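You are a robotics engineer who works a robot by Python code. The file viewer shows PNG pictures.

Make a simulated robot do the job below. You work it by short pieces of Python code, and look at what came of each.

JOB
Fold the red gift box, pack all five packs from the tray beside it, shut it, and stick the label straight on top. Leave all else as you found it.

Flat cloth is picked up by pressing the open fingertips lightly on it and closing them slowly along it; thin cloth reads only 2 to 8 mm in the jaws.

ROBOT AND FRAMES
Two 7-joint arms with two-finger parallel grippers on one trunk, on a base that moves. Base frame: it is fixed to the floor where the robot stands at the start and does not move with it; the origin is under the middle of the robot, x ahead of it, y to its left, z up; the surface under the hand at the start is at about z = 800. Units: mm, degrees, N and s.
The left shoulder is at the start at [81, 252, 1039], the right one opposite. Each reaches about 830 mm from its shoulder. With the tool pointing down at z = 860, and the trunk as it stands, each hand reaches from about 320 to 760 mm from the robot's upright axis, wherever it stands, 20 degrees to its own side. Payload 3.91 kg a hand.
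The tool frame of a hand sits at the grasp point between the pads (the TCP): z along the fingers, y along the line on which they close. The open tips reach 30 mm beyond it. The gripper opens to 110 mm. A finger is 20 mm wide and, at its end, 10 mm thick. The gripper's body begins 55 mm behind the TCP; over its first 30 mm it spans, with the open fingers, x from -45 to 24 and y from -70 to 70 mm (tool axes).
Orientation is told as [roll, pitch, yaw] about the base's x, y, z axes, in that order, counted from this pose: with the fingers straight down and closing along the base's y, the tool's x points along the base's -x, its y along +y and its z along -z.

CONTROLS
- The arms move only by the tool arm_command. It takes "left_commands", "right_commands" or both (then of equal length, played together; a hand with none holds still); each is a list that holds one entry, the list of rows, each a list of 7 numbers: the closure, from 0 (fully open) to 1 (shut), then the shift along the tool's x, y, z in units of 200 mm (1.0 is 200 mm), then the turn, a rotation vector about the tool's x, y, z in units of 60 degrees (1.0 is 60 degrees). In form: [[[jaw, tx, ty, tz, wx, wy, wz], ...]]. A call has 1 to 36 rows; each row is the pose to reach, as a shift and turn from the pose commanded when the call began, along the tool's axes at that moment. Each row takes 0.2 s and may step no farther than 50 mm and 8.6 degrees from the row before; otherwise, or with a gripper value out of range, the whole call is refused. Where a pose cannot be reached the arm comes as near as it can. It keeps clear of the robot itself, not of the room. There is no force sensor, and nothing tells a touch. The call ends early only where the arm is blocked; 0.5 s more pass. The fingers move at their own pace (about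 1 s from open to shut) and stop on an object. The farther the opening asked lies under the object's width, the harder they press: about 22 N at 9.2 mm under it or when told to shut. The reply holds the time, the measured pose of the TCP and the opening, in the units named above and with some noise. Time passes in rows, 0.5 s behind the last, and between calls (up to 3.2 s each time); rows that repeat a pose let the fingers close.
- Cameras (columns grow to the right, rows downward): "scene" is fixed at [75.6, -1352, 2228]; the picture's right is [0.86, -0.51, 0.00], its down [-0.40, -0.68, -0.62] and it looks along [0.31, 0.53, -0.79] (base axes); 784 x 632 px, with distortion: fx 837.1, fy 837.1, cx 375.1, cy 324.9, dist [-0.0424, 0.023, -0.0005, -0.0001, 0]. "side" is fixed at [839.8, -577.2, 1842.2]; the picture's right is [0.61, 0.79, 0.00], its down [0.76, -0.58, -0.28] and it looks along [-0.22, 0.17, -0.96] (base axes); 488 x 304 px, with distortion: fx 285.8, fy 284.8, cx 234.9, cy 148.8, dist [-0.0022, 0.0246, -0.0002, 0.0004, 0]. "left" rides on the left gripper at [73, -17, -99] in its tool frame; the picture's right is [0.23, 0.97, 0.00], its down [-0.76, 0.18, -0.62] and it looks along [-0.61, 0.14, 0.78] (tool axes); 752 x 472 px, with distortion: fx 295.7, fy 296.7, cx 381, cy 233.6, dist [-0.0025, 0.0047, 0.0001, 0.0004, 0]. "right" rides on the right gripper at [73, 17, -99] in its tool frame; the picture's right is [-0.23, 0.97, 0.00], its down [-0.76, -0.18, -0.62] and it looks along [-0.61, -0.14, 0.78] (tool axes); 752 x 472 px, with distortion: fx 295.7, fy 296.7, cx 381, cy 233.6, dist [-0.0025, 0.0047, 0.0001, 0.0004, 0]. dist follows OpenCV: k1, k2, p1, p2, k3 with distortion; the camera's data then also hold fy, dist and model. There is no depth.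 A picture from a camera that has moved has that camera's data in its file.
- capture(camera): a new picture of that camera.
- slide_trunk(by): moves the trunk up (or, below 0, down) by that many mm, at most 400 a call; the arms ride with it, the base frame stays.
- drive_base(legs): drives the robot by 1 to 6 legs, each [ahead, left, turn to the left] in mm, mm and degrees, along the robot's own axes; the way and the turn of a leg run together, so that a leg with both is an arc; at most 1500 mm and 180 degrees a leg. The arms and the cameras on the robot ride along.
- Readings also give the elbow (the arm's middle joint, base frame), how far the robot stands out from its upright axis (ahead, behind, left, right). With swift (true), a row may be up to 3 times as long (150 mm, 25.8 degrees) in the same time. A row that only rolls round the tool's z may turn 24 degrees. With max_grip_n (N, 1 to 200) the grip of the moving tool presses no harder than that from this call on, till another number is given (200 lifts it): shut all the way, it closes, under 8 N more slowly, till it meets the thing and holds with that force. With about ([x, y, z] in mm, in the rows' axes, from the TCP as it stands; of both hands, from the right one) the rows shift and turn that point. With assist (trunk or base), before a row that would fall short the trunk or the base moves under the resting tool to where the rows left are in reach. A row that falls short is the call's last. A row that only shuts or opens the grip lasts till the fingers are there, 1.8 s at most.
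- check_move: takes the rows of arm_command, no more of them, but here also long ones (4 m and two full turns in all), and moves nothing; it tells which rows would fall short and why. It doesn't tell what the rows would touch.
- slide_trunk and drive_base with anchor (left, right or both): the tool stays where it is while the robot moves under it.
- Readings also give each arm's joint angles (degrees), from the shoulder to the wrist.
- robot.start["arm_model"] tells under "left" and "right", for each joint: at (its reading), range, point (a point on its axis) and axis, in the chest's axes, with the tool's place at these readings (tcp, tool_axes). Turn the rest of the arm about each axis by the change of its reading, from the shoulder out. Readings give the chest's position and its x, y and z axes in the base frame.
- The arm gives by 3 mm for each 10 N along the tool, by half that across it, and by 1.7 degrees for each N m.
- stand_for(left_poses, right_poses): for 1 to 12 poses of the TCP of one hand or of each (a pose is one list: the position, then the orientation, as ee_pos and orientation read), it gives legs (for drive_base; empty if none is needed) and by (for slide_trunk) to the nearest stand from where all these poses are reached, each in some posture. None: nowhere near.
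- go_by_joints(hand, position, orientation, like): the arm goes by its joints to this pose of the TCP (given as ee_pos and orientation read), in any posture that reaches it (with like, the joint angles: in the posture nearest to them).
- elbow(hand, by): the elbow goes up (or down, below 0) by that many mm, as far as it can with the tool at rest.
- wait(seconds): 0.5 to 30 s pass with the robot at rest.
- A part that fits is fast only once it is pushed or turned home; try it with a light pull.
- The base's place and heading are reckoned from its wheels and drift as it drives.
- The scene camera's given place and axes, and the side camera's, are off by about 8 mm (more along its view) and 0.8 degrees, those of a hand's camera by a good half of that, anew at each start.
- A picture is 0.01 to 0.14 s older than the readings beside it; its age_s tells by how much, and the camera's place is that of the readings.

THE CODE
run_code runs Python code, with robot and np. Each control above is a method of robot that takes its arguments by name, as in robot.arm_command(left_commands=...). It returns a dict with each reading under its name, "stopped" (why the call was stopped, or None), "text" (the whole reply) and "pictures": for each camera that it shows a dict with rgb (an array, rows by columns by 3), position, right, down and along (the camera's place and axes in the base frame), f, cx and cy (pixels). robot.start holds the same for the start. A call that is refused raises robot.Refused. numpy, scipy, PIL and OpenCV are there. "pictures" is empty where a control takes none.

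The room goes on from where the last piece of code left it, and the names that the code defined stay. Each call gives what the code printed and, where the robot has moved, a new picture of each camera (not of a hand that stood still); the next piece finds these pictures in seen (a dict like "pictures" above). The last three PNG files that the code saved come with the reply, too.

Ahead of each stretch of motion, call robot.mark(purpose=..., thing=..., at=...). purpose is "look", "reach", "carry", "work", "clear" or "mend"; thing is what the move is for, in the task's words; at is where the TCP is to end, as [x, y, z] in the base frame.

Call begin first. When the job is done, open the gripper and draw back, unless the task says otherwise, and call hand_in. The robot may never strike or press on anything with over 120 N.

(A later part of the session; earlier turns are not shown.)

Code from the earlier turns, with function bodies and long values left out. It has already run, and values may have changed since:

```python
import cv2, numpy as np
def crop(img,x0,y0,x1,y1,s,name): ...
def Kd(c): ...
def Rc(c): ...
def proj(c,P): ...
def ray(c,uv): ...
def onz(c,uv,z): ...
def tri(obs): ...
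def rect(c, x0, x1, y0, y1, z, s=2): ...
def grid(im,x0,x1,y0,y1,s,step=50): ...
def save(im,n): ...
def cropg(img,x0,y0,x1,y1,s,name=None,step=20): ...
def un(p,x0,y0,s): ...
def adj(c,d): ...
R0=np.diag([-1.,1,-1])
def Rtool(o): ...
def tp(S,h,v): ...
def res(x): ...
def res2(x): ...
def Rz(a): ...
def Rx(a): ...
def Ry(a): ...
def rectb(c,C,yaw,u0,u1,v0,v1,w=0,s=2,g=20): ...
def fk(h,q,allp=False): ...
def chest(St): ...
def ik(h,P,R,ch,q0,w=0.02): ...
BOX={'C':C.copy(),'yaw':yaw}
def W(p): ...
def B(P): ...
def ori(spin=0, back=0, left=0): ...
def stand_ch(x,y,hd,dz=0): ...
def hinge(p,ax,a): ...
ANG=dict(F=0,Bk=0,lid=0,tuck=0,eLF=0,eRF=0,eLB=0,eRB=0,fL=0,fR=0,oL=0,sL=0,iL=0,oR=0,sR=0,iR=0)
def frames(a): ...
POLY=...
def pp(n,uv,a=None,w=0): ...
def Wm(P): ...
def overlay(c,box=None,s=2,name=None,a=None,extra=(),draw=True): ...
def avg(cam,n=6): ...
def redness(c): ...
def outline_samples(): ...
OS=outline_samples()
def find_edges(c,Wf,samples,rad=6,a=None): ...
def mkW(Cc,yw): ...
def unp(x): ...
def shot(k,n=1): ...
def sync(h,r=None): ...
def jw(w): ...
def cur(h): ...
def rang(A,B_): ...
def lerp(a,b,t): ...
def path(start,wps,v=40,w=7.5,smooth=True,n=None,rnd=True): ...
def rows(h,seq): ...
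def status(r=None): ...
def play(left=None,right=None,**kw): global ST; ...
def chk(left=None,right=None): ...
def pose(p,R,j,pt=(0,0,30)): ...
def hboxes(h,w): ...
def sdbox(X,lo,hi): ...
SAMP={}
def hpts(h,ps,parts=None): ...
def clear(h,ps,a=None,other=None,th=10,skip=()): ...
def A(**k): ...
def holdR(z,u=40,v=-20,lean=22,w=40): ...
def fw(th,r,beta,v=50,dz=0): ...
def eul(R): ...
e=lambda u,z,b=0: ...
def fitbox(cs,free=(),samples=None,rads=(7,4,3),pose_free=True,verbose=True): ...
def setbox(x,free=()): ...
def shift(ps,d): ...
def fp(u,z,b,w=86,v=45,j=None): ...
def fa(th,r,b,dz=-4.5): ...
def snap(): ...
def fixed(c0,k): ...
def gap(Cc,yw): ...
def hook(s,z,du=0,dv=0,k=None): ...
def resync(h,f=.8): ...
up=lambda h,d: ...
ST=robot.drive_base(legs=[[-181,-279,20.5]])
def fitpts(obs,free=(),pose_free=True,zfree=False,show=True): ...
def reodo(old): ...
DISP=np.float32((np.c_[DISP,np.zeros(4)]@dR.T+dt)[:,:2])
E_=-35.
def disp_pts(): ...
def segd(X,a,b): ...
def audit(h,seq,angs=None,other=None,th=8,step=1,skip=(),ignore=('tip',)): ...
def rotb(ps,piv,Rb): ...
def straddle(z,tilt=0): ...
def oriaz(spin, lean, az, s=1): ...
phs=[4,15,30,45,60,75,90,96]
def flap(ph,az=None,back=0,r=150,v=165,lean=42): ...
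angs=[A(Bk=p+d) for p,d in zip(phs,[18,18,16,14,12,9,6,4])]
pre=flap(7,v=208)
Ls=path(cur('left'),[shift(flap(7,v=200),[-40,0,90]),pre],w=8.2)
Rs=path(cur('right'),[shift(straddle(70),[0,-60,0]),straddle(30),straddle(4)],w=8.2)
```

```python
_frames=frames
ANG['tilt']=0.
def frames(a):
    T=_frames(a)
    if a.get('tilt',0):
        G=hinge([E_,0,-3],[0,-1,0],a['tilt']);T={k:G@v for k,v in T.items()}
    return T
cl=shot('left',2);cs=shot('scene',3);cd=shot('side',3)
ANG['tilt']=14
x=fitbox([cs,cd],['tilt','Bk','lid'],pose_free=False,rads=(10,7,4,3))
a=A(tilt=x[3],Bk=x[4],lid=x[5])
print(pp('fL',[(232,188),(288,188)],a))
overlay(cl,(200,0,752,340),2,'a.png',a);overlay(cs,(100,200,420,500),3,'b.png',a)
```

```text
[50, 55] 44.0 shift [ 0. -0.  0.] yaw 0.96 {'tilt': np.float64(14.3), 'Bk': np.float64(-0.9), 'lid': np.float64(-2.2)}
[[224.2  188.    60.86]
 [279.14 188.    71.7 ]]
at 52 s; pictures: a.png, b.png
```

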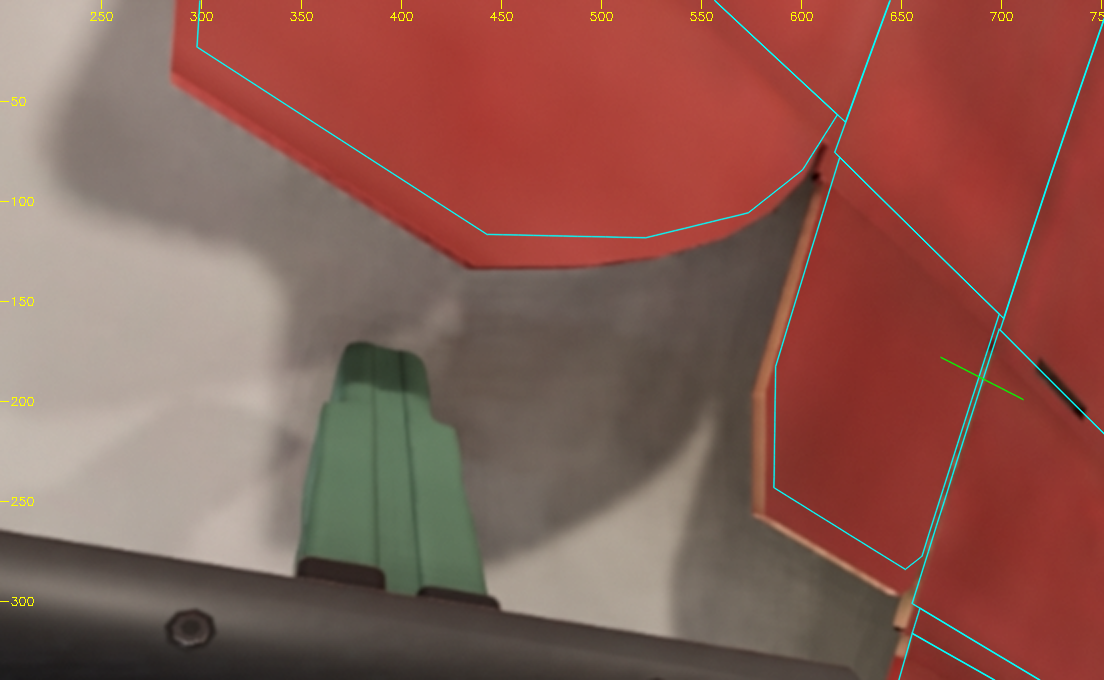

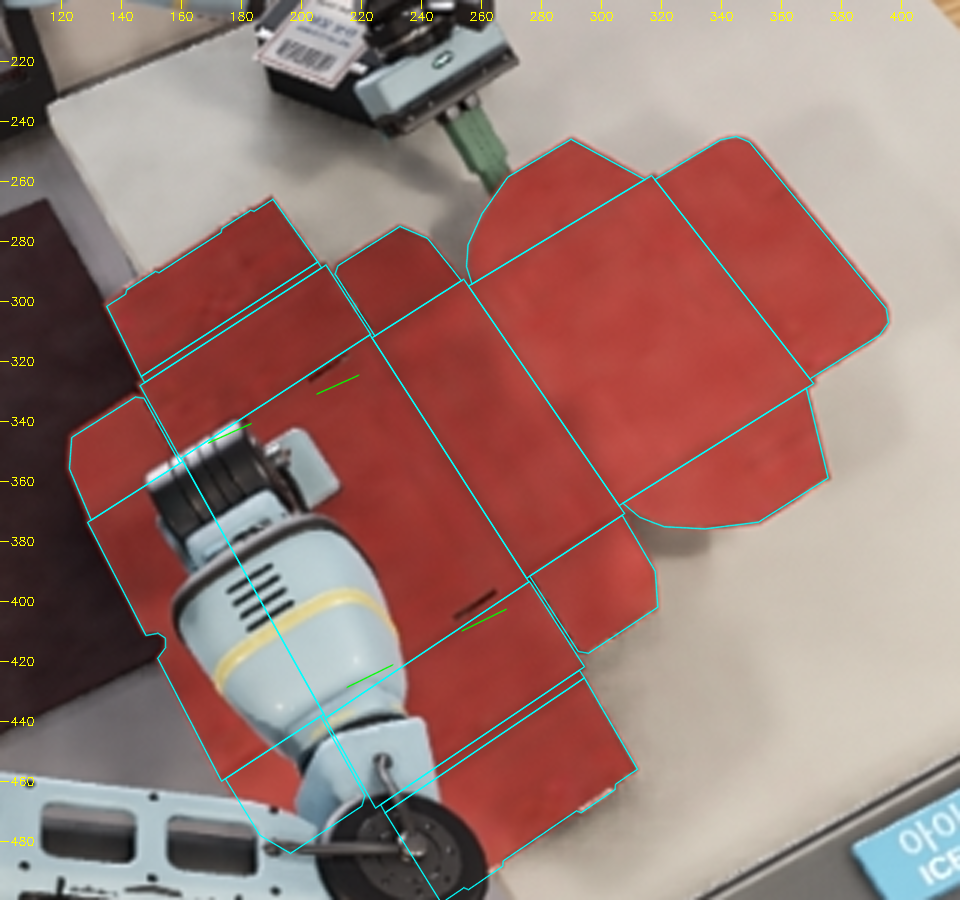

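```python
ANG.update(tilt=0,Bk=0,lid=0)
robot.mark(purpose="work",thing="back wall and lid of the red gift box (fold up)",at=list(flap(96)[0]))
Ls=[flap(5,v=198),flap(4.5,v=180),flap(4.5,v=168),flap(4.5,v=168),flap(5,v=168),flap(6,v=168),flap(8,v=168)]+[flap(p,v=168) for p in (13,21,30,38,43)]
Rs=[straddle(-2.5,15)]*2+[straddle(-3,14),straddle(-4,10),straddle(-5,6),straddle(-6.5,2),straddle(-7.5,-1)]
play(Ls,Rs);
cs=shot('scene',2);overlay(cs,(100,170,420,500),3,'b.png',A(Bk=55))
```

```text
["left joints allow a turn about the tool's z of: [290.0, -70.0]", "right joints allow a turn about the tool's z of: [220.0, -160.0]"]
left box [188.5 185.  126.1] err(box axes) [-1.5 -3.   1.5] rot [ 0.4 -0.3 -0.1] w 0.0 q [116  37 -98  64 132 -63 108] elb [ 179  124 1111]
right box [-41.6  19.5  33.4] err(box axes) [-2.   0.9  9.9] rot [ 0.7 -0.9  0.3] w 47.0 q [ 93  28 -85 111  73 -62 -10] elb [ 186 -683 1001]
t 54.5 stopped None
at 55 s; pictures: scene, right, left, side, b.png
```

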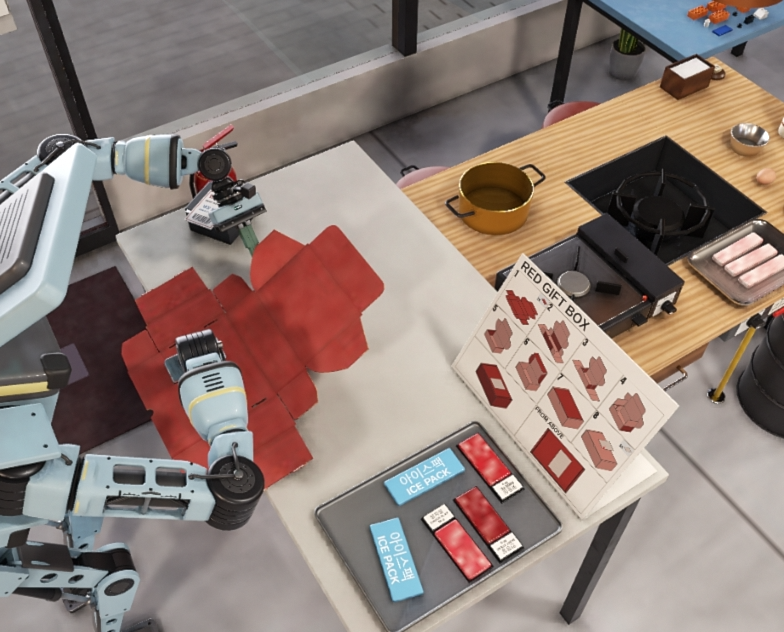

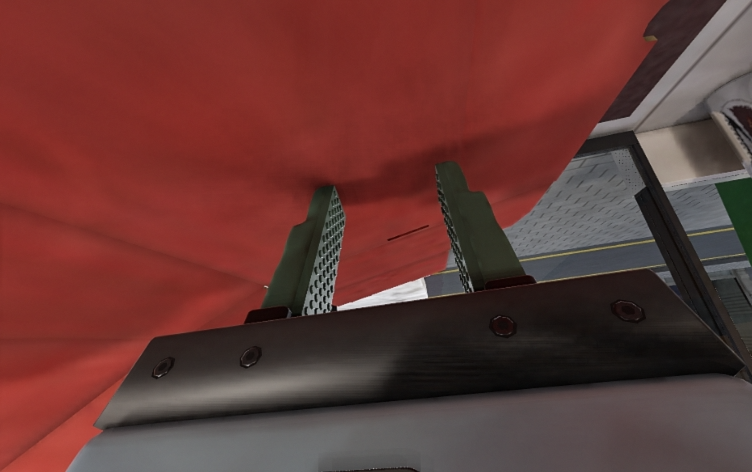

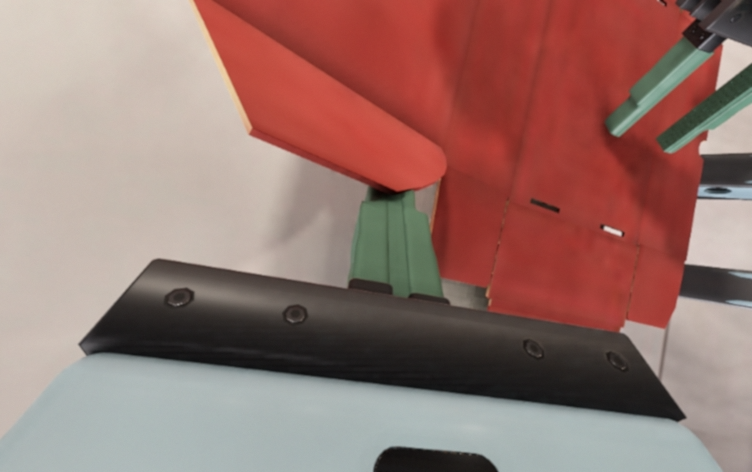

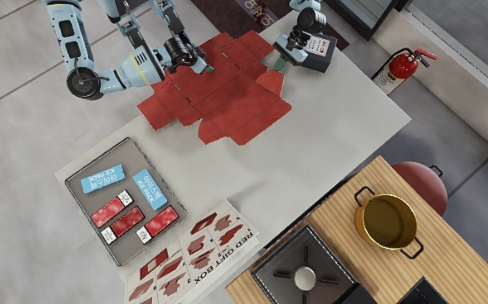

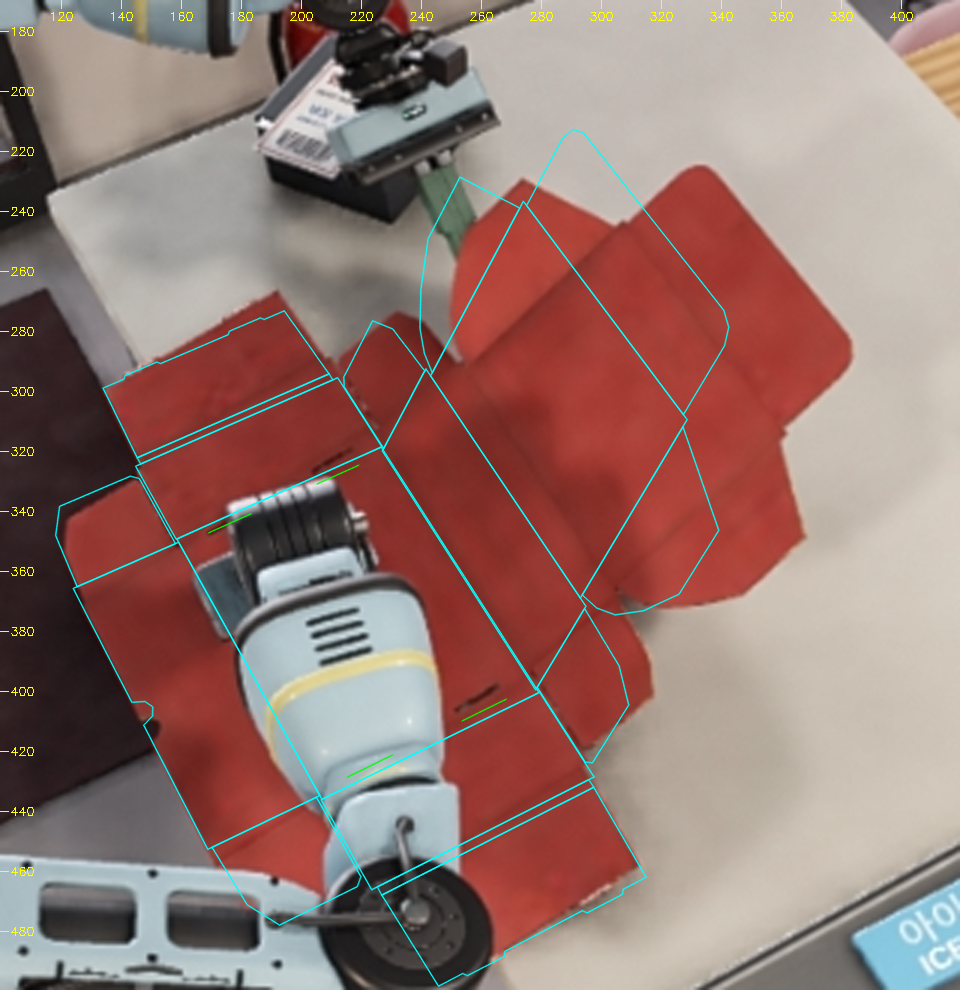

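```python
cs=shot('scene',4);cd=shot('side',4);cl=shot('left',2)
sc=lambda p:un(p,100,170,3)
obs=[(cs,'fL',(288,188),sc((523,179))),(cs,'fR',(288,-188),sc((805,536))),(cs,'fR',(232,-188),sc((745,595))),(cs,'tuck',(389,107),sc((708,167))),(cs,'tuck',(389,-107),sc((851,358))),(cs,'iL',(75,294),sc((277,291))),(cs,'iR',(75,-294),sc((636,866))),(cs,'base',(43,-121.5),sc((476,698))),(cs,'base',(43,121.5),sc((331,462))),(cs,'eRB',(144,-201.5),sc((653,693))),(cs,'eLB',(144,201.5),sc((399,312))),(cs,'F',(-151,0),sc((159,727))),(cs,'lid',(320,117),sc((625,222))),(cs,'lid',(320,-117),sc((783,431))),
(cl,'fL',(288,188),(250,131)),(cl,'base',(43,121.5),(545,205)),(cl,'base',(-43,121.5),(613,230))]
ANG.update(tilt=12,Bk=8,lid=3,fL=35)
fr=['tilt','Bk','lid','fL'];x=fitpts(obs,fr);setbox(x,fr)
x=fitbox([cs,cd],fr+['tuck','fR','oL','oR'],rads=(4,3))
overlay(cs,(100,170,420,500),3,'b.png');overlay(cl,(150,0,752,340),2,'a.png')
```

```text
shift [0.6 4.  0. ] yaw 0.71 dz -0.0 {'tilt': 10.0, 'Bk': 11.5, 'lid': 9.0, 'fL': 40.0} res [2.2 1.6 2.2 6.3 0.7 0.1 3.5 1.4 1.4 0.6 0.6 5.8 2.4 2.3 1.4 1.3 2. ]
[45, 49] 19.2 shift [ 0.4 -5.1  0. ] yaw 0.69 {'tilt': np.float64(11.6), 'Bk': np.float64(14.4), 'lid': np.float64(4.4), 'fL': np.float64(40.4), 'tuck': np.float64(-2.2), 'fR': np.float64(-2.2), 'oL': np.float64(1.4), 'oR': np.float64(0.3)}
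at 55 s; pictures: b.png, a.png
```

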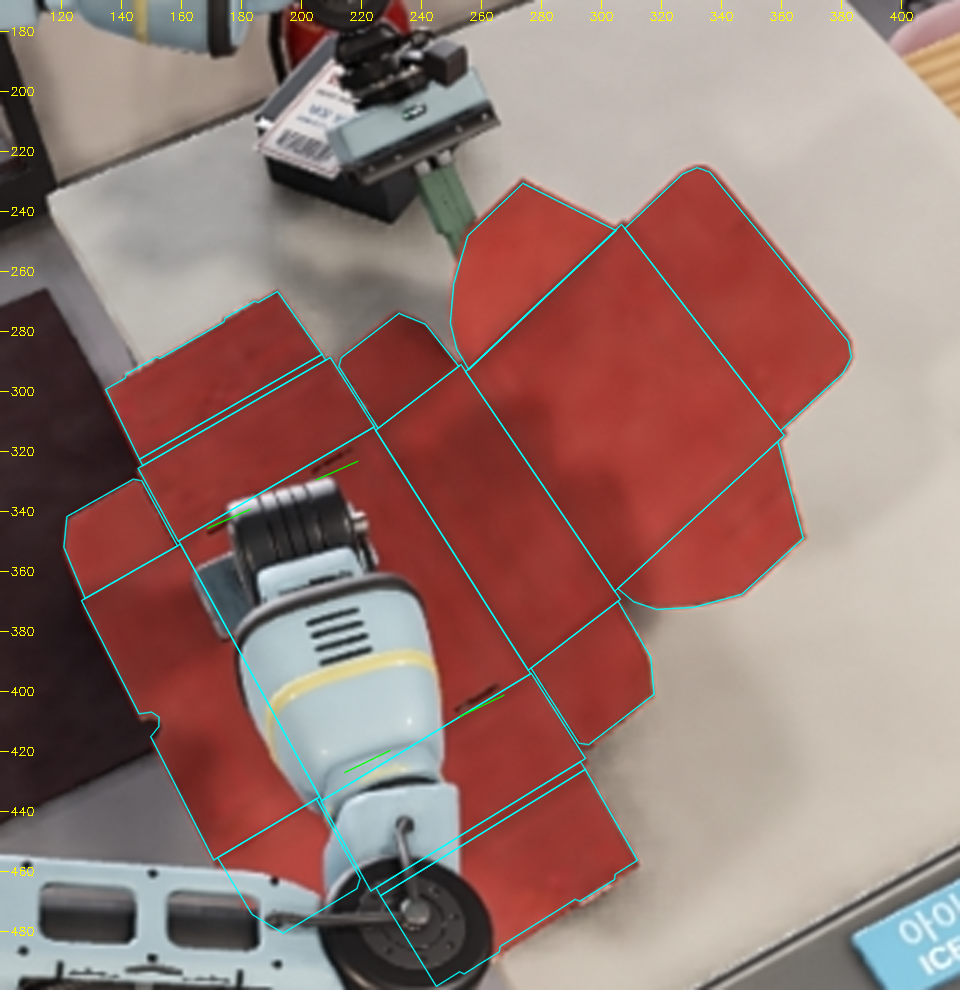

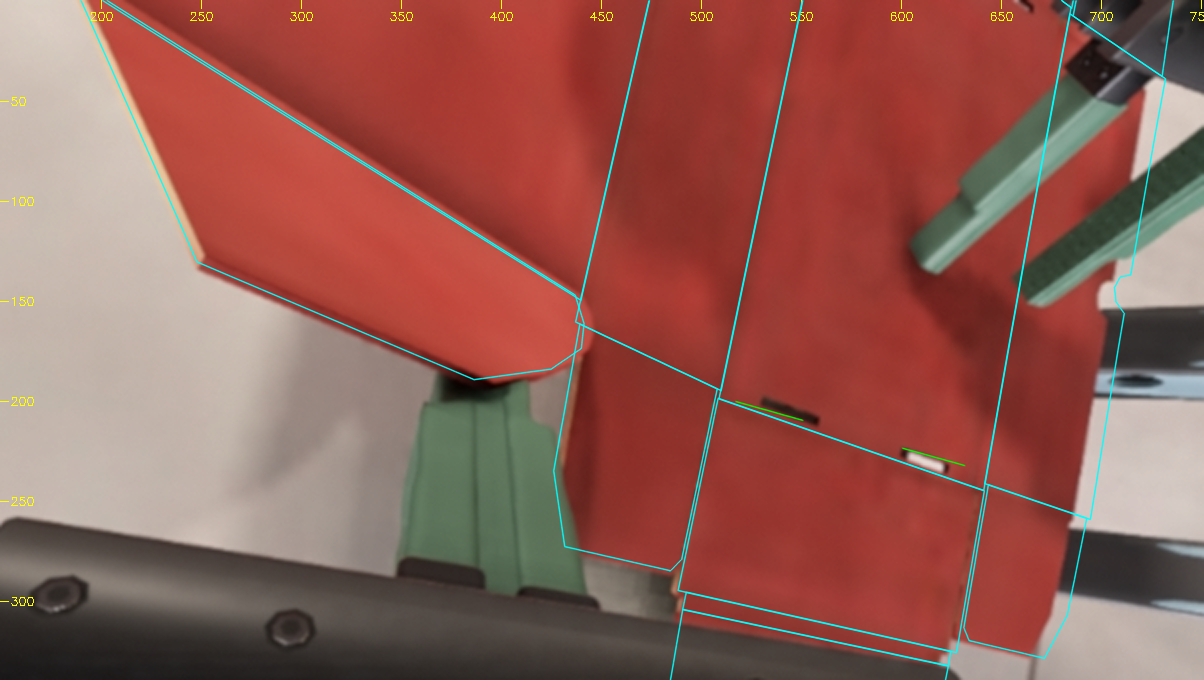

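```python
ANG.update(tilt=11,Bk=13,lid=6,fL=40)
print(pp('lid',[(225,117),(240,117)],None,-3),pp('fL',[(232,188),(232,150)],None,-3))
def flap2(ph,r=150,v=121,lean=62,az=0):
    t=np.radians(ph);return pose([81.5+r*np.cos(t),v,r*np.sin(t)],oriaz(90,lean,az),1,(0,0,30))
seq=[flap2(40,148,158,48,2),flap2(36.5,147,145,55,1),flap2(34,148,132,61),flap2(33,150,121,64)]
audit('left',[cur('left')]+seq,None,cur('right'),ignore=('zz',))
ph2=[45,60,75,90,97]
audit('left',[flap2(p,lean=64) for p in ph2],[A(tilt=t,Bk=p+1-t,lid=6,fL=30) for p,t in zip(ph2,[6,2,0,0,0])],cur('right'),ignore=('zz',))
audit('right',[cur('right')]*2,[A(tilt=0,Bk=b,lid=6,fL=30) for b in (95,100)],th=20)
```

```text
[[208.03 117.    83.8 ]
 [221.02 117.    91.3 ]] [[191.04 172.67 127.22]
 [203.25 143.57 106.07]]
0 ik 0.0 44 elz 1074 {'tip+:fL': -0.5, 'fin+:fL': 4.2, 'tip-:fL': 2.3, 'fin-:fL': 4.1, 'zmin': 95.6, 'fore': 175}
1 ik 0.0 40 elz 1041 {'tip+:fL': 2.5, 'fin+:fL': 3.4, 'tip-:fL': 6.2, 'fin-:fL': 7.0, 'zmin': 87.7, 'fore': 160}
2 ik 0.0 37 elz 1016 {'tip+:fL': 1.9, 'fin+:fL': 2.8, 'tip-:fL': 4.8, 'zmin': 79.2, 'fore': 135}
3 ik 0.0 34 elz 1002 {'tip+:fL': -0.9, 'fin+:fL': 2.6, 'tip-:fL': 2.9, 'zmin': 74.0, 'fore': 113}
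4 ik 0.0 33 elz 998 {'tip+:lid': 1.8, 'tip-:lid': -0.2, 'tip+:fL': -3.6, 'fin+:fL': 0.5, 'tip-:fL': -1.6, 'fin-:fL': 4.7, 'zmin': 72.7, 'fore': 103}
0 ik 0.0 39 elz 1002 {'tip+:lid': 4.0, 'tip+:fL': 3.8, 'fin+:fL': 5.5, 'zmin': 97.1, 'fore': 112}
1 ik 0.0 39 elz 986 {'tip+:lid': 0.2, 'tip-:lid': 7.6, 'tip+:fL': 0.2, 'fin+:fL': 3.4, 'tip-:fL': 7.6, 'zmin': 120.9, 'fore': 114}
2 ik 0.0 42 elz 980 {'tip+:lid': 0.5, 'tip+:fL': -0.1, 'fin+:fL': 4.8, 'zmin': 135.9, 'fore': 116}
3 ik 0.0 45 elz 975 {'tip+:lid': 1.1, 'tip+:fL': 1.1, 'zmin': 141.0, 'fore': 120}
4 ik 0.0 46 elz 973 {'tip+:lid': 2.2, 'tip+:fL': 2.2, 'zmin': 139.9, 'fore': 123}
0 ik 0.0 35 elz 998 {'fin+:base': 17.4, 'fin-:base': 16.3, 'fin+:F': 17.8, 'zmin': -8.0, 'fore': 44}
1 ik 0.0 35 elz 997 {'fin+:base': 17.4, 'fin-:base': 16.3, 'fin+:F': 17.8, 'body:lid': 16.5, 'wrist:lid': 10.0, 'wrist:tuck': 2.9, 'wrist:fR': 11.7, 'zmin': -8.0, 'fore': 26}
at 55 s; pictures: none, as the robot has not moved
```

```python
h0=cur('right');rear=B(h0[0]+h0[1]@np.array([10,-28,30.]));print(rear)
def swing(a,dz=0): return shift(rotb(h0,rear,Rz(-a)),[0,0,dz])
Ls=seq+[flap2(p,lean=64) for p in (37,44,52,60,68,75,80)]
Rs=[h0]*5+[swing(a) for a in (4,11,19,27,34,40)]
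audit('right',Rs[-1:]*2,[A(tilt=0,Bk=b,lid=6,fL=30) for b in (105,118)],flap2(110,lean=64),th=25)
chk(Ls,Rs)
play(Ls,Rs);
ANG.update(tilt=0,Bk=81,lid=6,fL=30)
cs=shot('scene',2);overlay(cs,(100,170,420,500),3,'b.png')
```

```text
[-12.81  20.93  -7.9 ]
0 ik 0.0 28 elz 970 {'fin+:base': 17.5, 'fin-:base': 16.4, 'fin+:F': 19.6, 'zmin': -8.0, 'fore': 49}
1 ik 0.0 28 elz 970 {'fin+:base': 17.5, 'fin-:base': 16.4, 'fin+:F': 19.6, 'body:lid': 4.1, 'lump:lid': 17.9, 'neck:lid': 5.3, 'wrist:lid': -11.7, 'wrist:tuck': -18.1, 'zmin': -8.0, 'fore': -5}
11 rows: every row is in reach
["left joints allow a turn about the tool's z of: [290.0, -80.0]", "right joints allow a turn about the tool's z of: [180.0, -270.0]"]
left box [106.3 145.5 161. ] err(box axes) [-1.2 -2.5  0.2] rot [-0.  -0.2  0.3] w 0.0 q [100  49 -78  87 138 -56 107] elb [ 124  178 1062]
right box [-38.   32.   29.9] err(box axes) [-0.  -1.6  6.4] rot [-0.2 -0.6  0.1] w 48.3 q [ 86  21 -82 117  42 -76  42] elb [ 176 -645  963]
t 57.4 stopped None
at 57 s; pictures: scene, right, left, side, b.png
```

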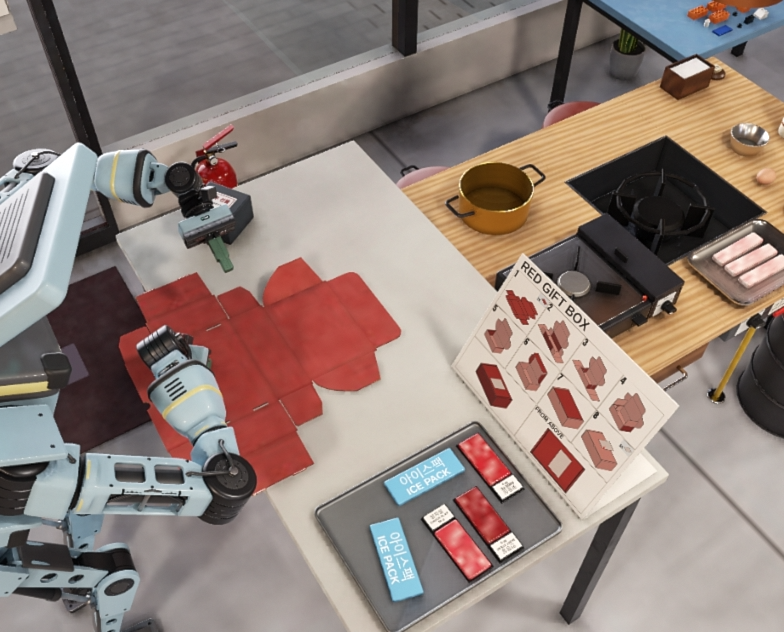

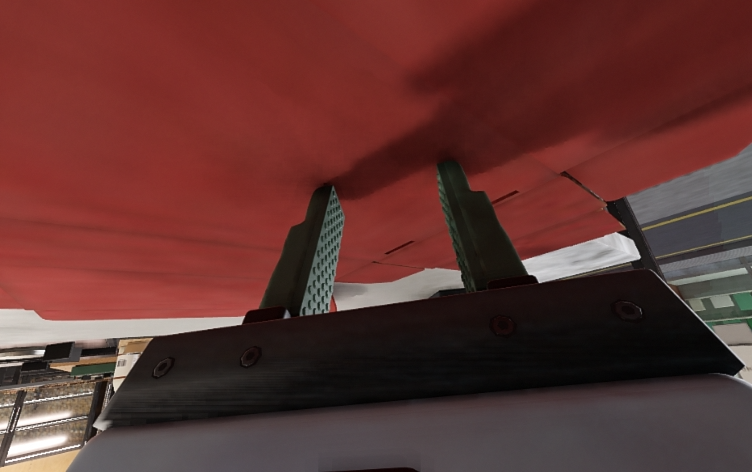

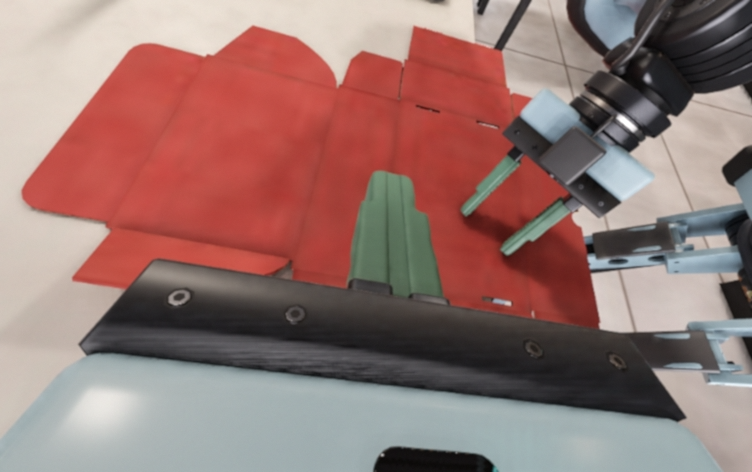

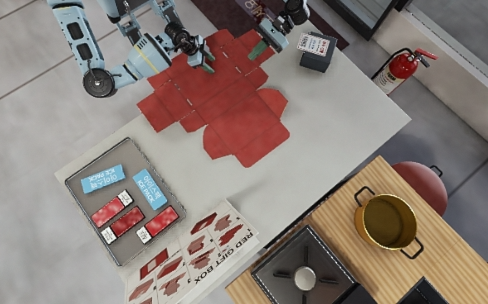

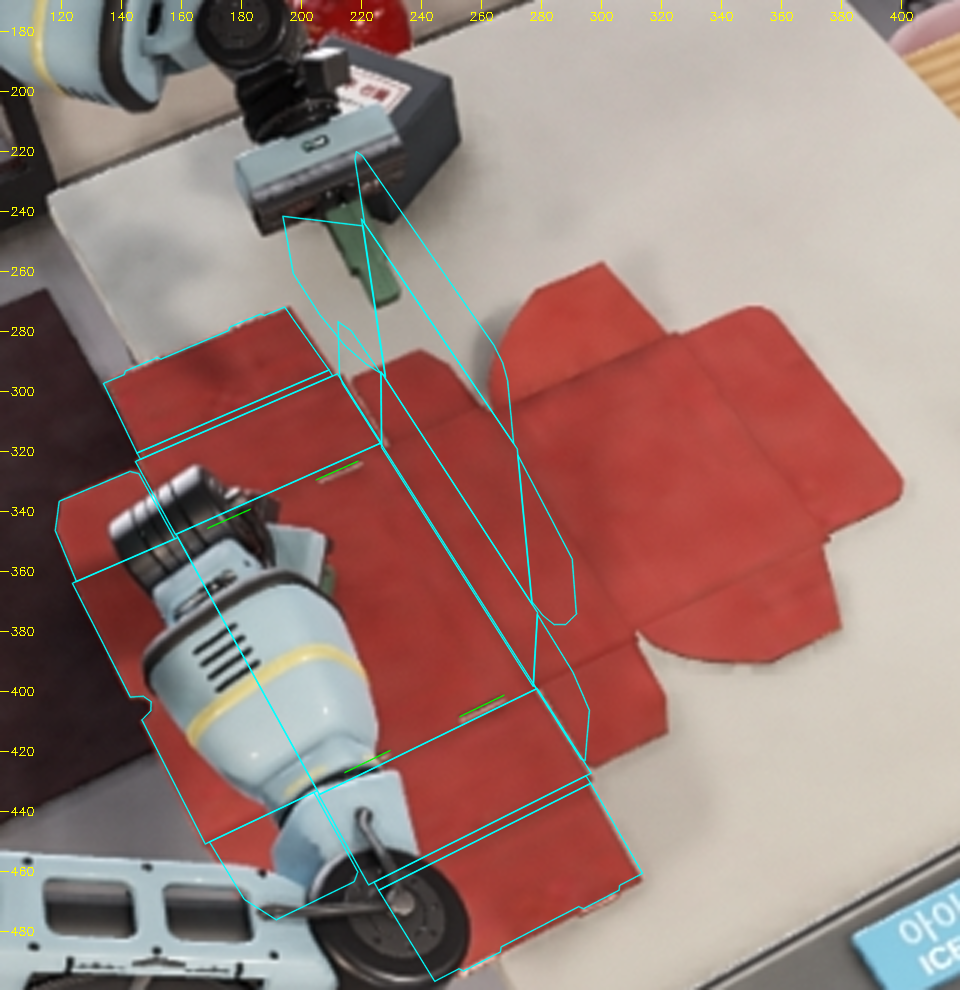

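```python
ANG.update(tilt=0,Bk=0,lid=0,fL=27)
cs=shot('scene',4);cd=shot('side',4);cl=shot('left',4)
fr=['Bk','lid','fL','F','eLB','fR','tuck'];x=fitbox([cs,cd],fr,rads=(8,5,3));setbox(x,fr)
overlay(cs,(100,230,420,500),4,'b.png');overlay(cl,(0,0,752,340),2,'a.png')
```

```text
[51, 61] 41.2 shift [ 0.7 -3.4  0. ] yaw 0.04 {'Bk': np.float64(0.8), 'lid': np.float64(-0.7), 'fL': np.float64(39.6), 'F': np.float64(-13.1), 'eLB': np.float64(1.1), 'fR': np.float64(-0.2), 'tuck': np.float64(0.5)}
at 57 s; pictures: b.png, a.png
```

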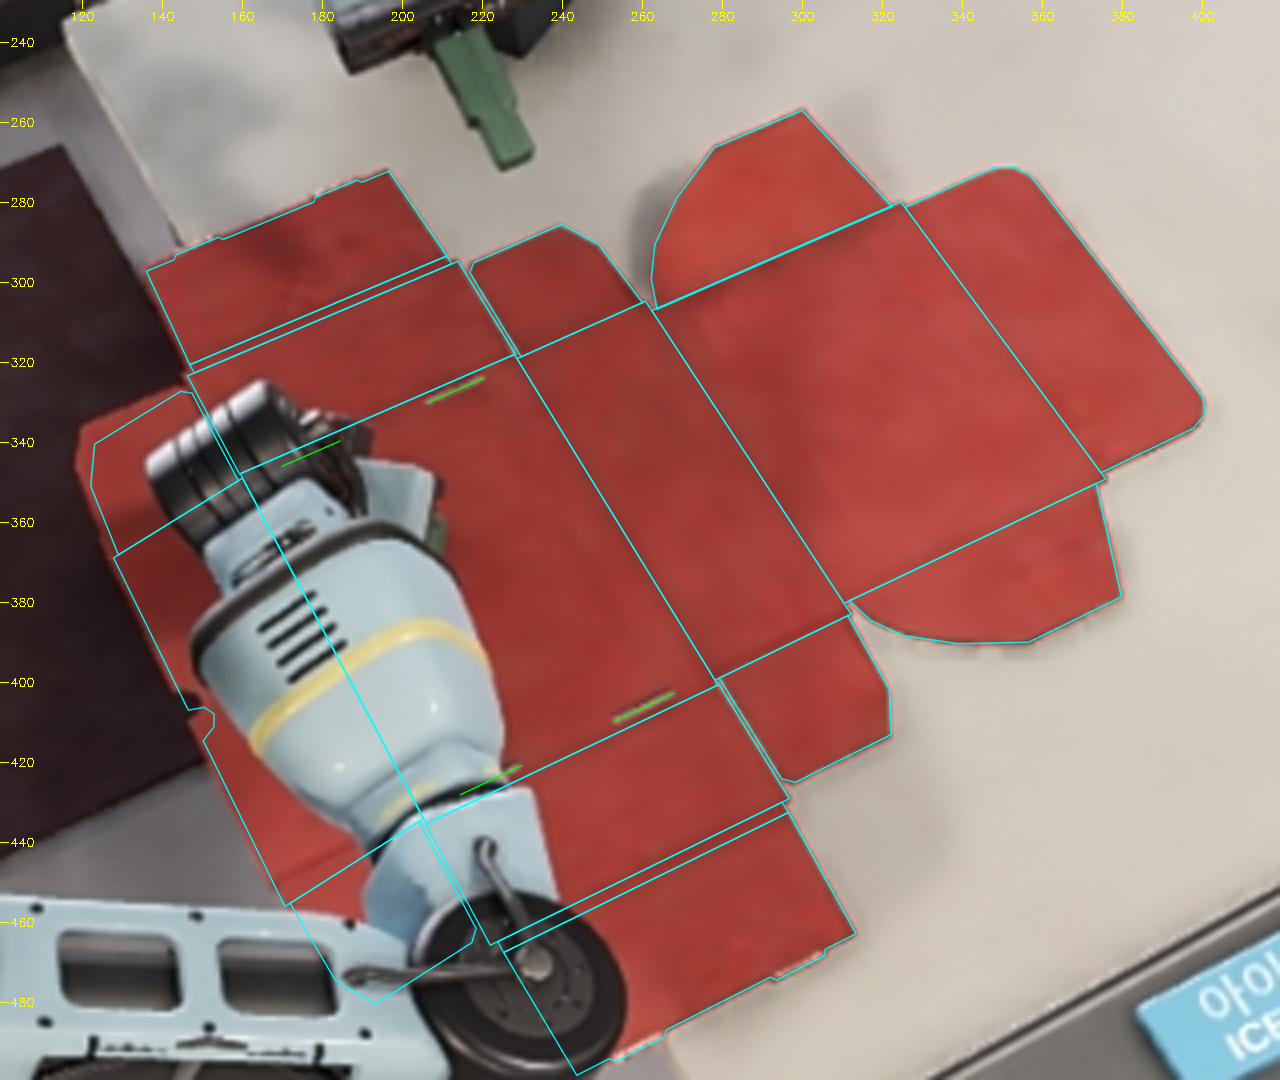

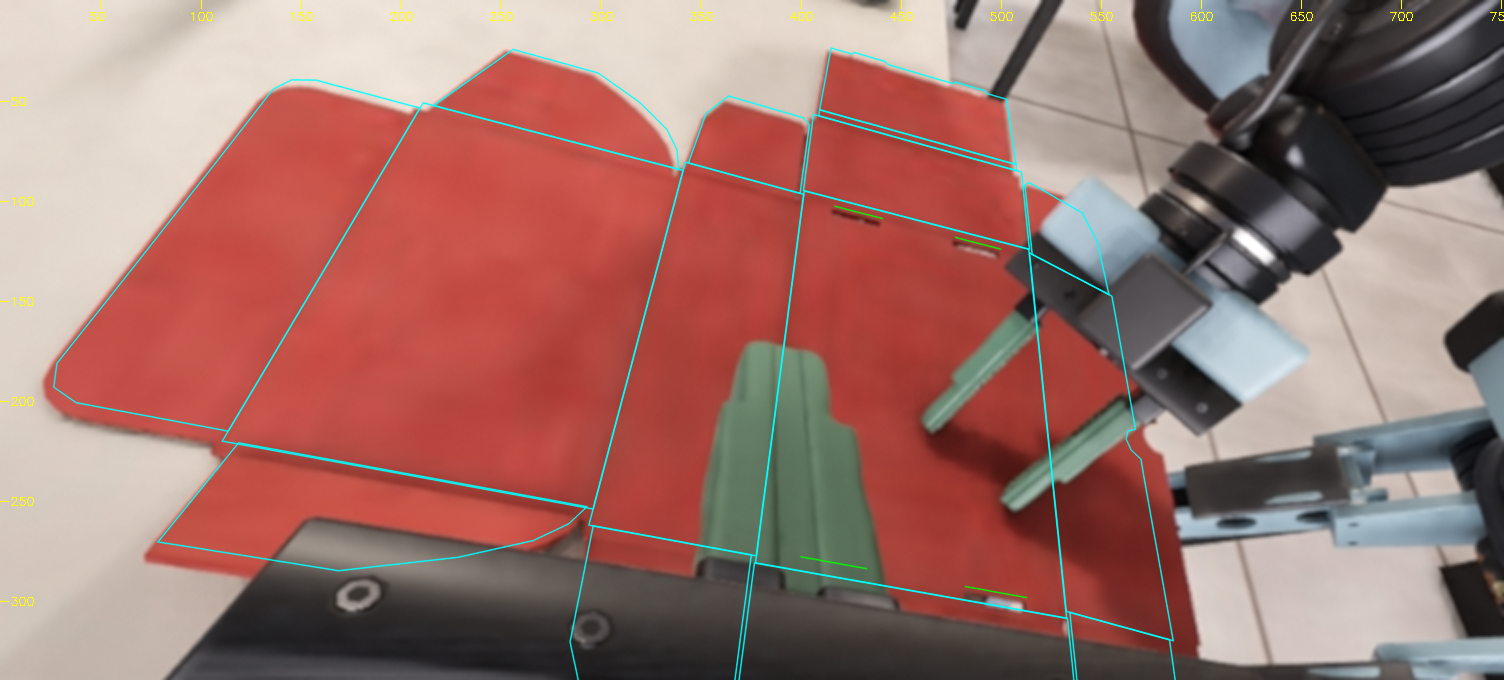

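```python
ANG.update(F=1,Bk=0,lid=0,eLB=0,fR=0,tuck=0,fL=39.6)
def fork(a,sig=0,d=20,w=4,off=0,u=246,n='fL',s=1):
    T=frames(a)[n];Rb=T[:3,:3];p=(T@[u,s*(117+d),-1.5+off,1])[:3]
    t=np.radians(sig);z=-(np.cos(t)*s*Rb[:,1]+np.sin(t)*Rb[:,0]);y=-s*Rb[:,2];R=Rz(BOX['yaw'])@np.c_[np.cross(y,z),y,z]
    return pose(p,R,jw(w))
def holdB(z,u=28,v=0,b=42,w=90): return pose([u,v,z],ori(0,b,0),jw(w),(10,0,30))
def sm(x,a,b): t=np.clip((x-a)/(b-a),0,1);return t*t*(3-2*t)
def lidA(ph): return A(Bk=ph,fL=39.6-32*sm(ph,10,75))
def lidP(ph,w=4): return fork(lidA(ph),35*sm(ph,10,120),w=w)
phs=[0,20,40,60,80,100,110,120]
audit('left',[lidP(p) for p in phs],[lidA(p) for p in phs],holdB(0))
audit('right',[holdB(0)]*3,[lidA(p) for p in (110,120,130)],th=20)
Ls=path(cur('left'),[fork(ANG,0,130,26,25),fork(ANG,0,88,26,8)],w=8.2)
c1=cur('right');Rs=path(c1,[shift(c1,[0,0,22]),holdB(22),holdB(3)],w=8.2)
audit('left',Ls,None,Rs,step=3);audit('right',Rs,None,Ls,step=3);chk(Ls,Rs)
```

```text
0 ik 16.5 9 elz 1041 {'fin+:fL': 2.5, 'fin-:fL': 1.5, 'zmin': 2.1, 'fore': 126, 'disp': 38}
1 ik 0.0 49 elz 1003 {'fin+:fL': 2.5, 'fin-:fL': 1.5, 'zmin': 54.1, 'fore': 134}
2 ik 0.0 46 elz 971 {'fin+:fL': 2.5, 'fin-:fL': 1.5, 'zmin': 82.0, 'fore': 129}
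3 ik 0.0 36 elz 964 {'fin+:fL': 2.5, 'fin-:fL': 1.5, 'zmin': 104.8, 'fore': 132}
4 ik 0.0 39 elz 961 {'fin+:fL': 2.5, 'fin-:fL': 1.5, 'zmin': 128.6, 'fore': 136}
5 ik 0.0 33 elz 958 {'fin+:fL': 2.5, 'fin-:fL': 1.5, 'zmin': 134.0, 'fore': 145}
6 ik 0.0 22 elz 957 {'fin+:fL': 2.5, 'fin-:fL': 1.5, 'zmin': 122.9, 'fore': 152}
7 ik 0.0 14 elz 956 {'fin+:fL': 2.5, 'fin-:fL': 1.5, 'zmin': 104.2, 'fore': 161}
0 ik 0.0 23 elz 1028 {'zmin': 0.0, 'fore': 34}
1 ik 0.0 25 elz 1046 {'lump:lid': 11.2, 'zmin': 0.0, 'fore': -13}
2 ik 0.0 25 elz 1049 {'body:lid': 9.4, 'lump:lid': -10.5, 'neck:lid': -3.9, 'wrist:lid': -12.8, 'wrist:tuck': -12.6, 'zmin': 0.0, 'fore': -58}
0 ik 0.0 43 elz 1004 {'zmin': 135.6, 'fore': 176}
3 ik 0.0 33 elz 997 {'zmin': 119.6, 'fore': 164}
6 ik 0.0 28 elz 1026 {'zmin': 103.8, 'fore': 177}
9 ik 0.1 21 elz 1067 {'zmin': 87.8, 'fore': 192}
12 ik 12.5 10 elz 1064 {'zmin': 43.2, 'fore': 167, 'disp': 36}
0 ik 0.0 26 elz 970 {'zmin': 8.8, 'fore': 110}
3 ik 0.0 26 elz 1009 {'zmin': 17.5, 'fore': 137}
6 ik 0.0 25 elz 1063 {'zmin': 15.0, 'fore': 142}
7 ik 0.0 26 elz 1056 {'zmin': 3.0, 'fore': 131}
13 rows: left hand would fall short: row 11, 12, 13 (row 11: the arm is stretched; short by 6.0 mm and 3.0 degrees; the last pose is in reach with the trunk moved by -50.0 mm; with assist the robot looks for a place from which the rows are in reach)
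at 57 s; pictures: scene, side
```

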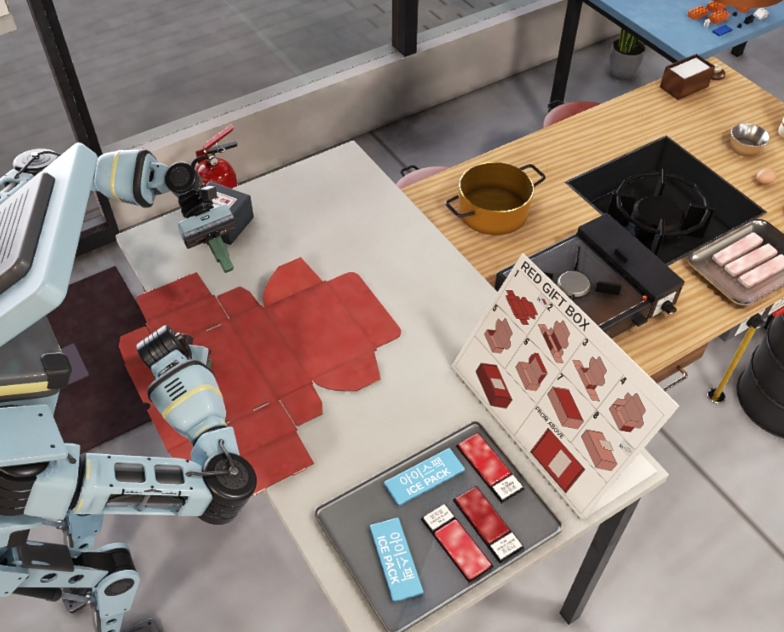

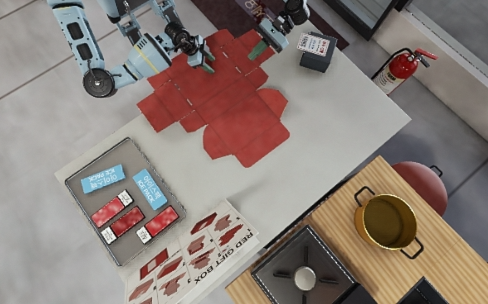

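```python
def lidP(ph,w=4): return fork(lidA(ph),-22+57*sm(ph,0,125),w=w,u=244)
audit('left',[lidP(p) for p in phs],[lidA(p) for p in phs],holdB(0))
Ls=path(cur('left'),[fork(ANG,-22,130,26,25,u=220),fork(ANG,-22,84,26,8,u=226)],w=8.2)
Rs=path(c1,[shift(c1,[0,0,22]),holdB(22,26,b=45),holdB(2,26,b=45)],w=8.2)+[holdB(-3,26,b=45),holdB(-6,26,b=45)]
audit('left',Ls,None,Rs,step=4);chk(Ls,Rs)
robot.mark(purpose="mend",thing="lid of the red gift box (slipped off; take it by its side flap)",at=list(lidP(0)[0]))
play(Ls,Rs);
overlay(shot('left',2),(150,0,700,320),2,'a.png')
```

```text
0 ik 0.0 53 elz 997 {'fin+:fL': 2.5, 'fin-:fL': 1.5, 'zmin': -0.3, 'fore': 94, 'disp': 35}
1 ik 0.0 59 elz 981 {'fin+:fL': 2.5, 'fin-:fL': 1.5, 'zmin': 38.7, 'fore': 106}
2 ik 0.0 52 elz 935 {'fin+:fL': 2.5, 'fin-:fL': 1.5, 'zmin': 64.7, 'fore': 98}
3 ik 0.0 41 elz 927 {'fin+:fL': 2.5, 'fin-:fL': 1.5, 'zmin': 81.6, 'fore': 100}
4 ik 0.0 39 elz 935 {'fin+:fL': 2.5, 'fin-:fL': 1.5, 'zmin': 111.3, 'fore': 131}
5 ik 0.0 34 elz 935 {'fin+:fL': 2.5, 'fin-:fL': 1.5, 'zmin': 124.8, 'fore': 143}
6 ik 0.0 23 elz 933 {'fin+:fL': 2.5, 'fin-:fL': 1.5, 'zmin': 117.5, 'fore': 148}
7 ik 0.0 15 elz 930 {'fin+:fL': 2.5, 'fin-:fL': 1.5, 'zmin': 101.9, 'fore': 155}
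0 ik 0.0 43 elz 1009 {'zmin': 135.4, 'fore': 179}
4 ik 0.0 42 elz 996 {'zmin': 113.9, 'fore': 174}
8 ik 0.0 46 elz 994 {'zmin': 95.1, 'fore': 172}
12 ik 0.0 55 elz 974 {'zmin': 51.3, 'fore': 139, 'disp': 28}
13 ik 0.0 56 elz 968 {'zmin': 38.2, 'fore': 126, 'disp': 23}
14 rows: every row is in reach
["left joints allow a turn about the tool's z of: [190.0, -180.0]", "right joints allow a turn about the tool's z of: [140.0, -230.0]"]
left box [213.3 195.5  74.9] err(box axes) [-1.4 -2.9 -1.1] rot [-0.  -0.2 -0.3] w 25.8 q [ 92  40 -70  70 112 -46  19] elb [ 145  143 1021]
right box [10.8 -1.2 27.9] err(box axes) [-1.1 -1.2  5.7] rot [-0.  -0.5 -0.2] w 89.3 q [  79   14  -83  113    8 -100   85] elb [ 164 -606  926]
t 60.8 stopped None
at 61 s; pictures: scene, right, left, side, a.png
```

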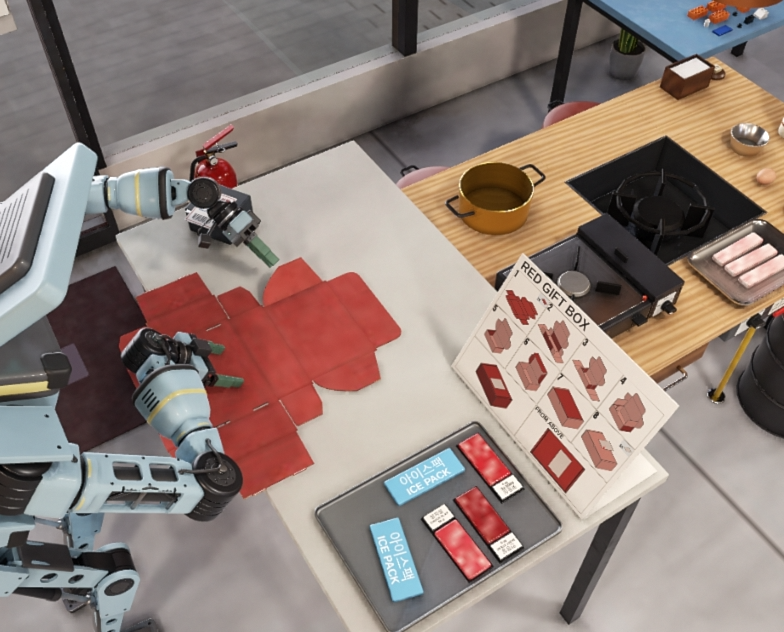

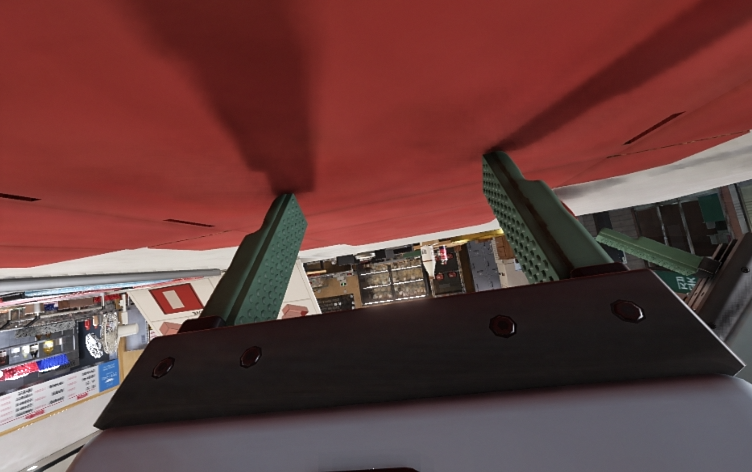

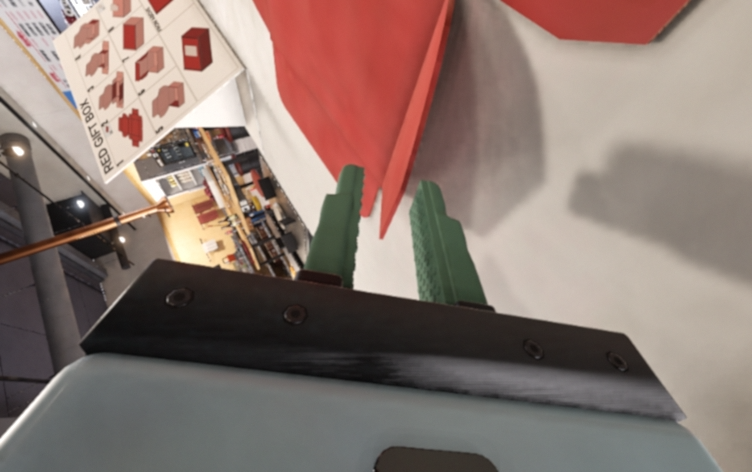

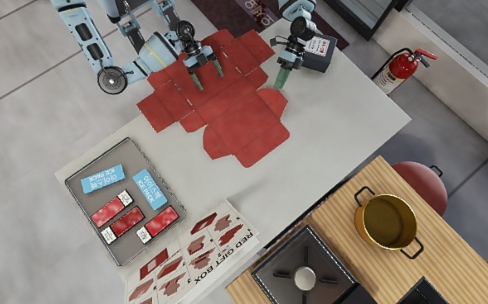

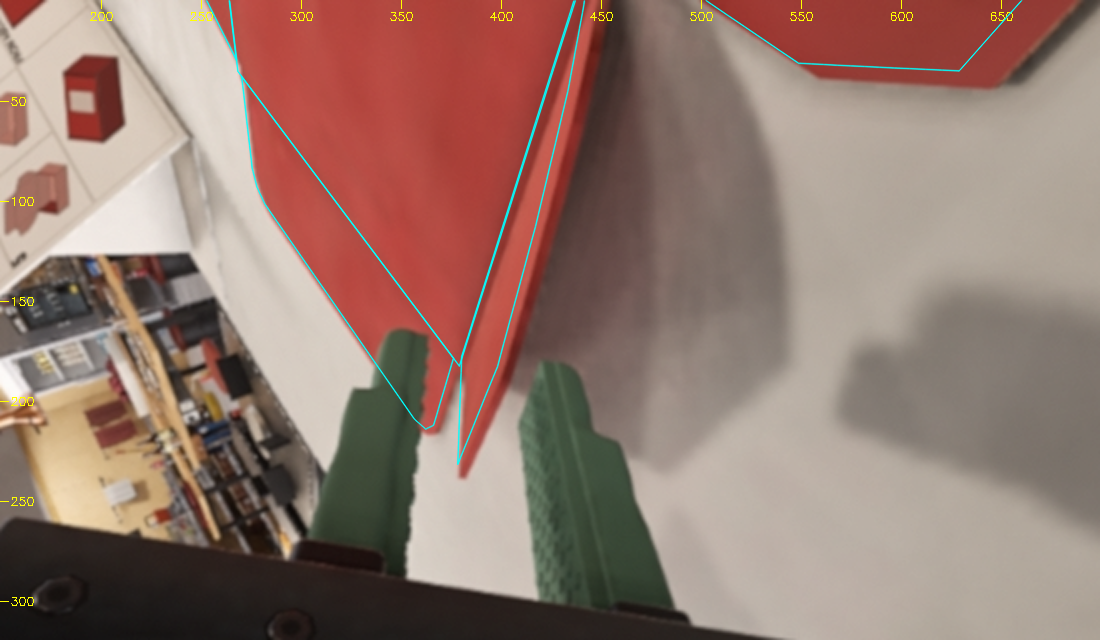

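```python
cl=shot('left',3);cr=shot('right',3)
overlay(cr,(0,80,752,280),2,'b.png')
obs=[(cl,'eLB',(156,177),(560,38)),(cl,'eLB',(144,201.5),(648,43)),(cl,'fL',(288,188),(379,238))]
fitpts(obs)
x=fitbox([shot('scene',3),shot('side',3)],[],[s for s in OS if s[0] not in('F','eLF','eRF')])
```

```text
shift [-1.1  6.2  0. ] yaw -0.05 dz 0.0 {} res [1.2 0.9 2.7]
[50, 50] 15.5 shift [0.2 0.4 0. ] yaw 0.07 {}
at 61 s; pictures: b.png
```

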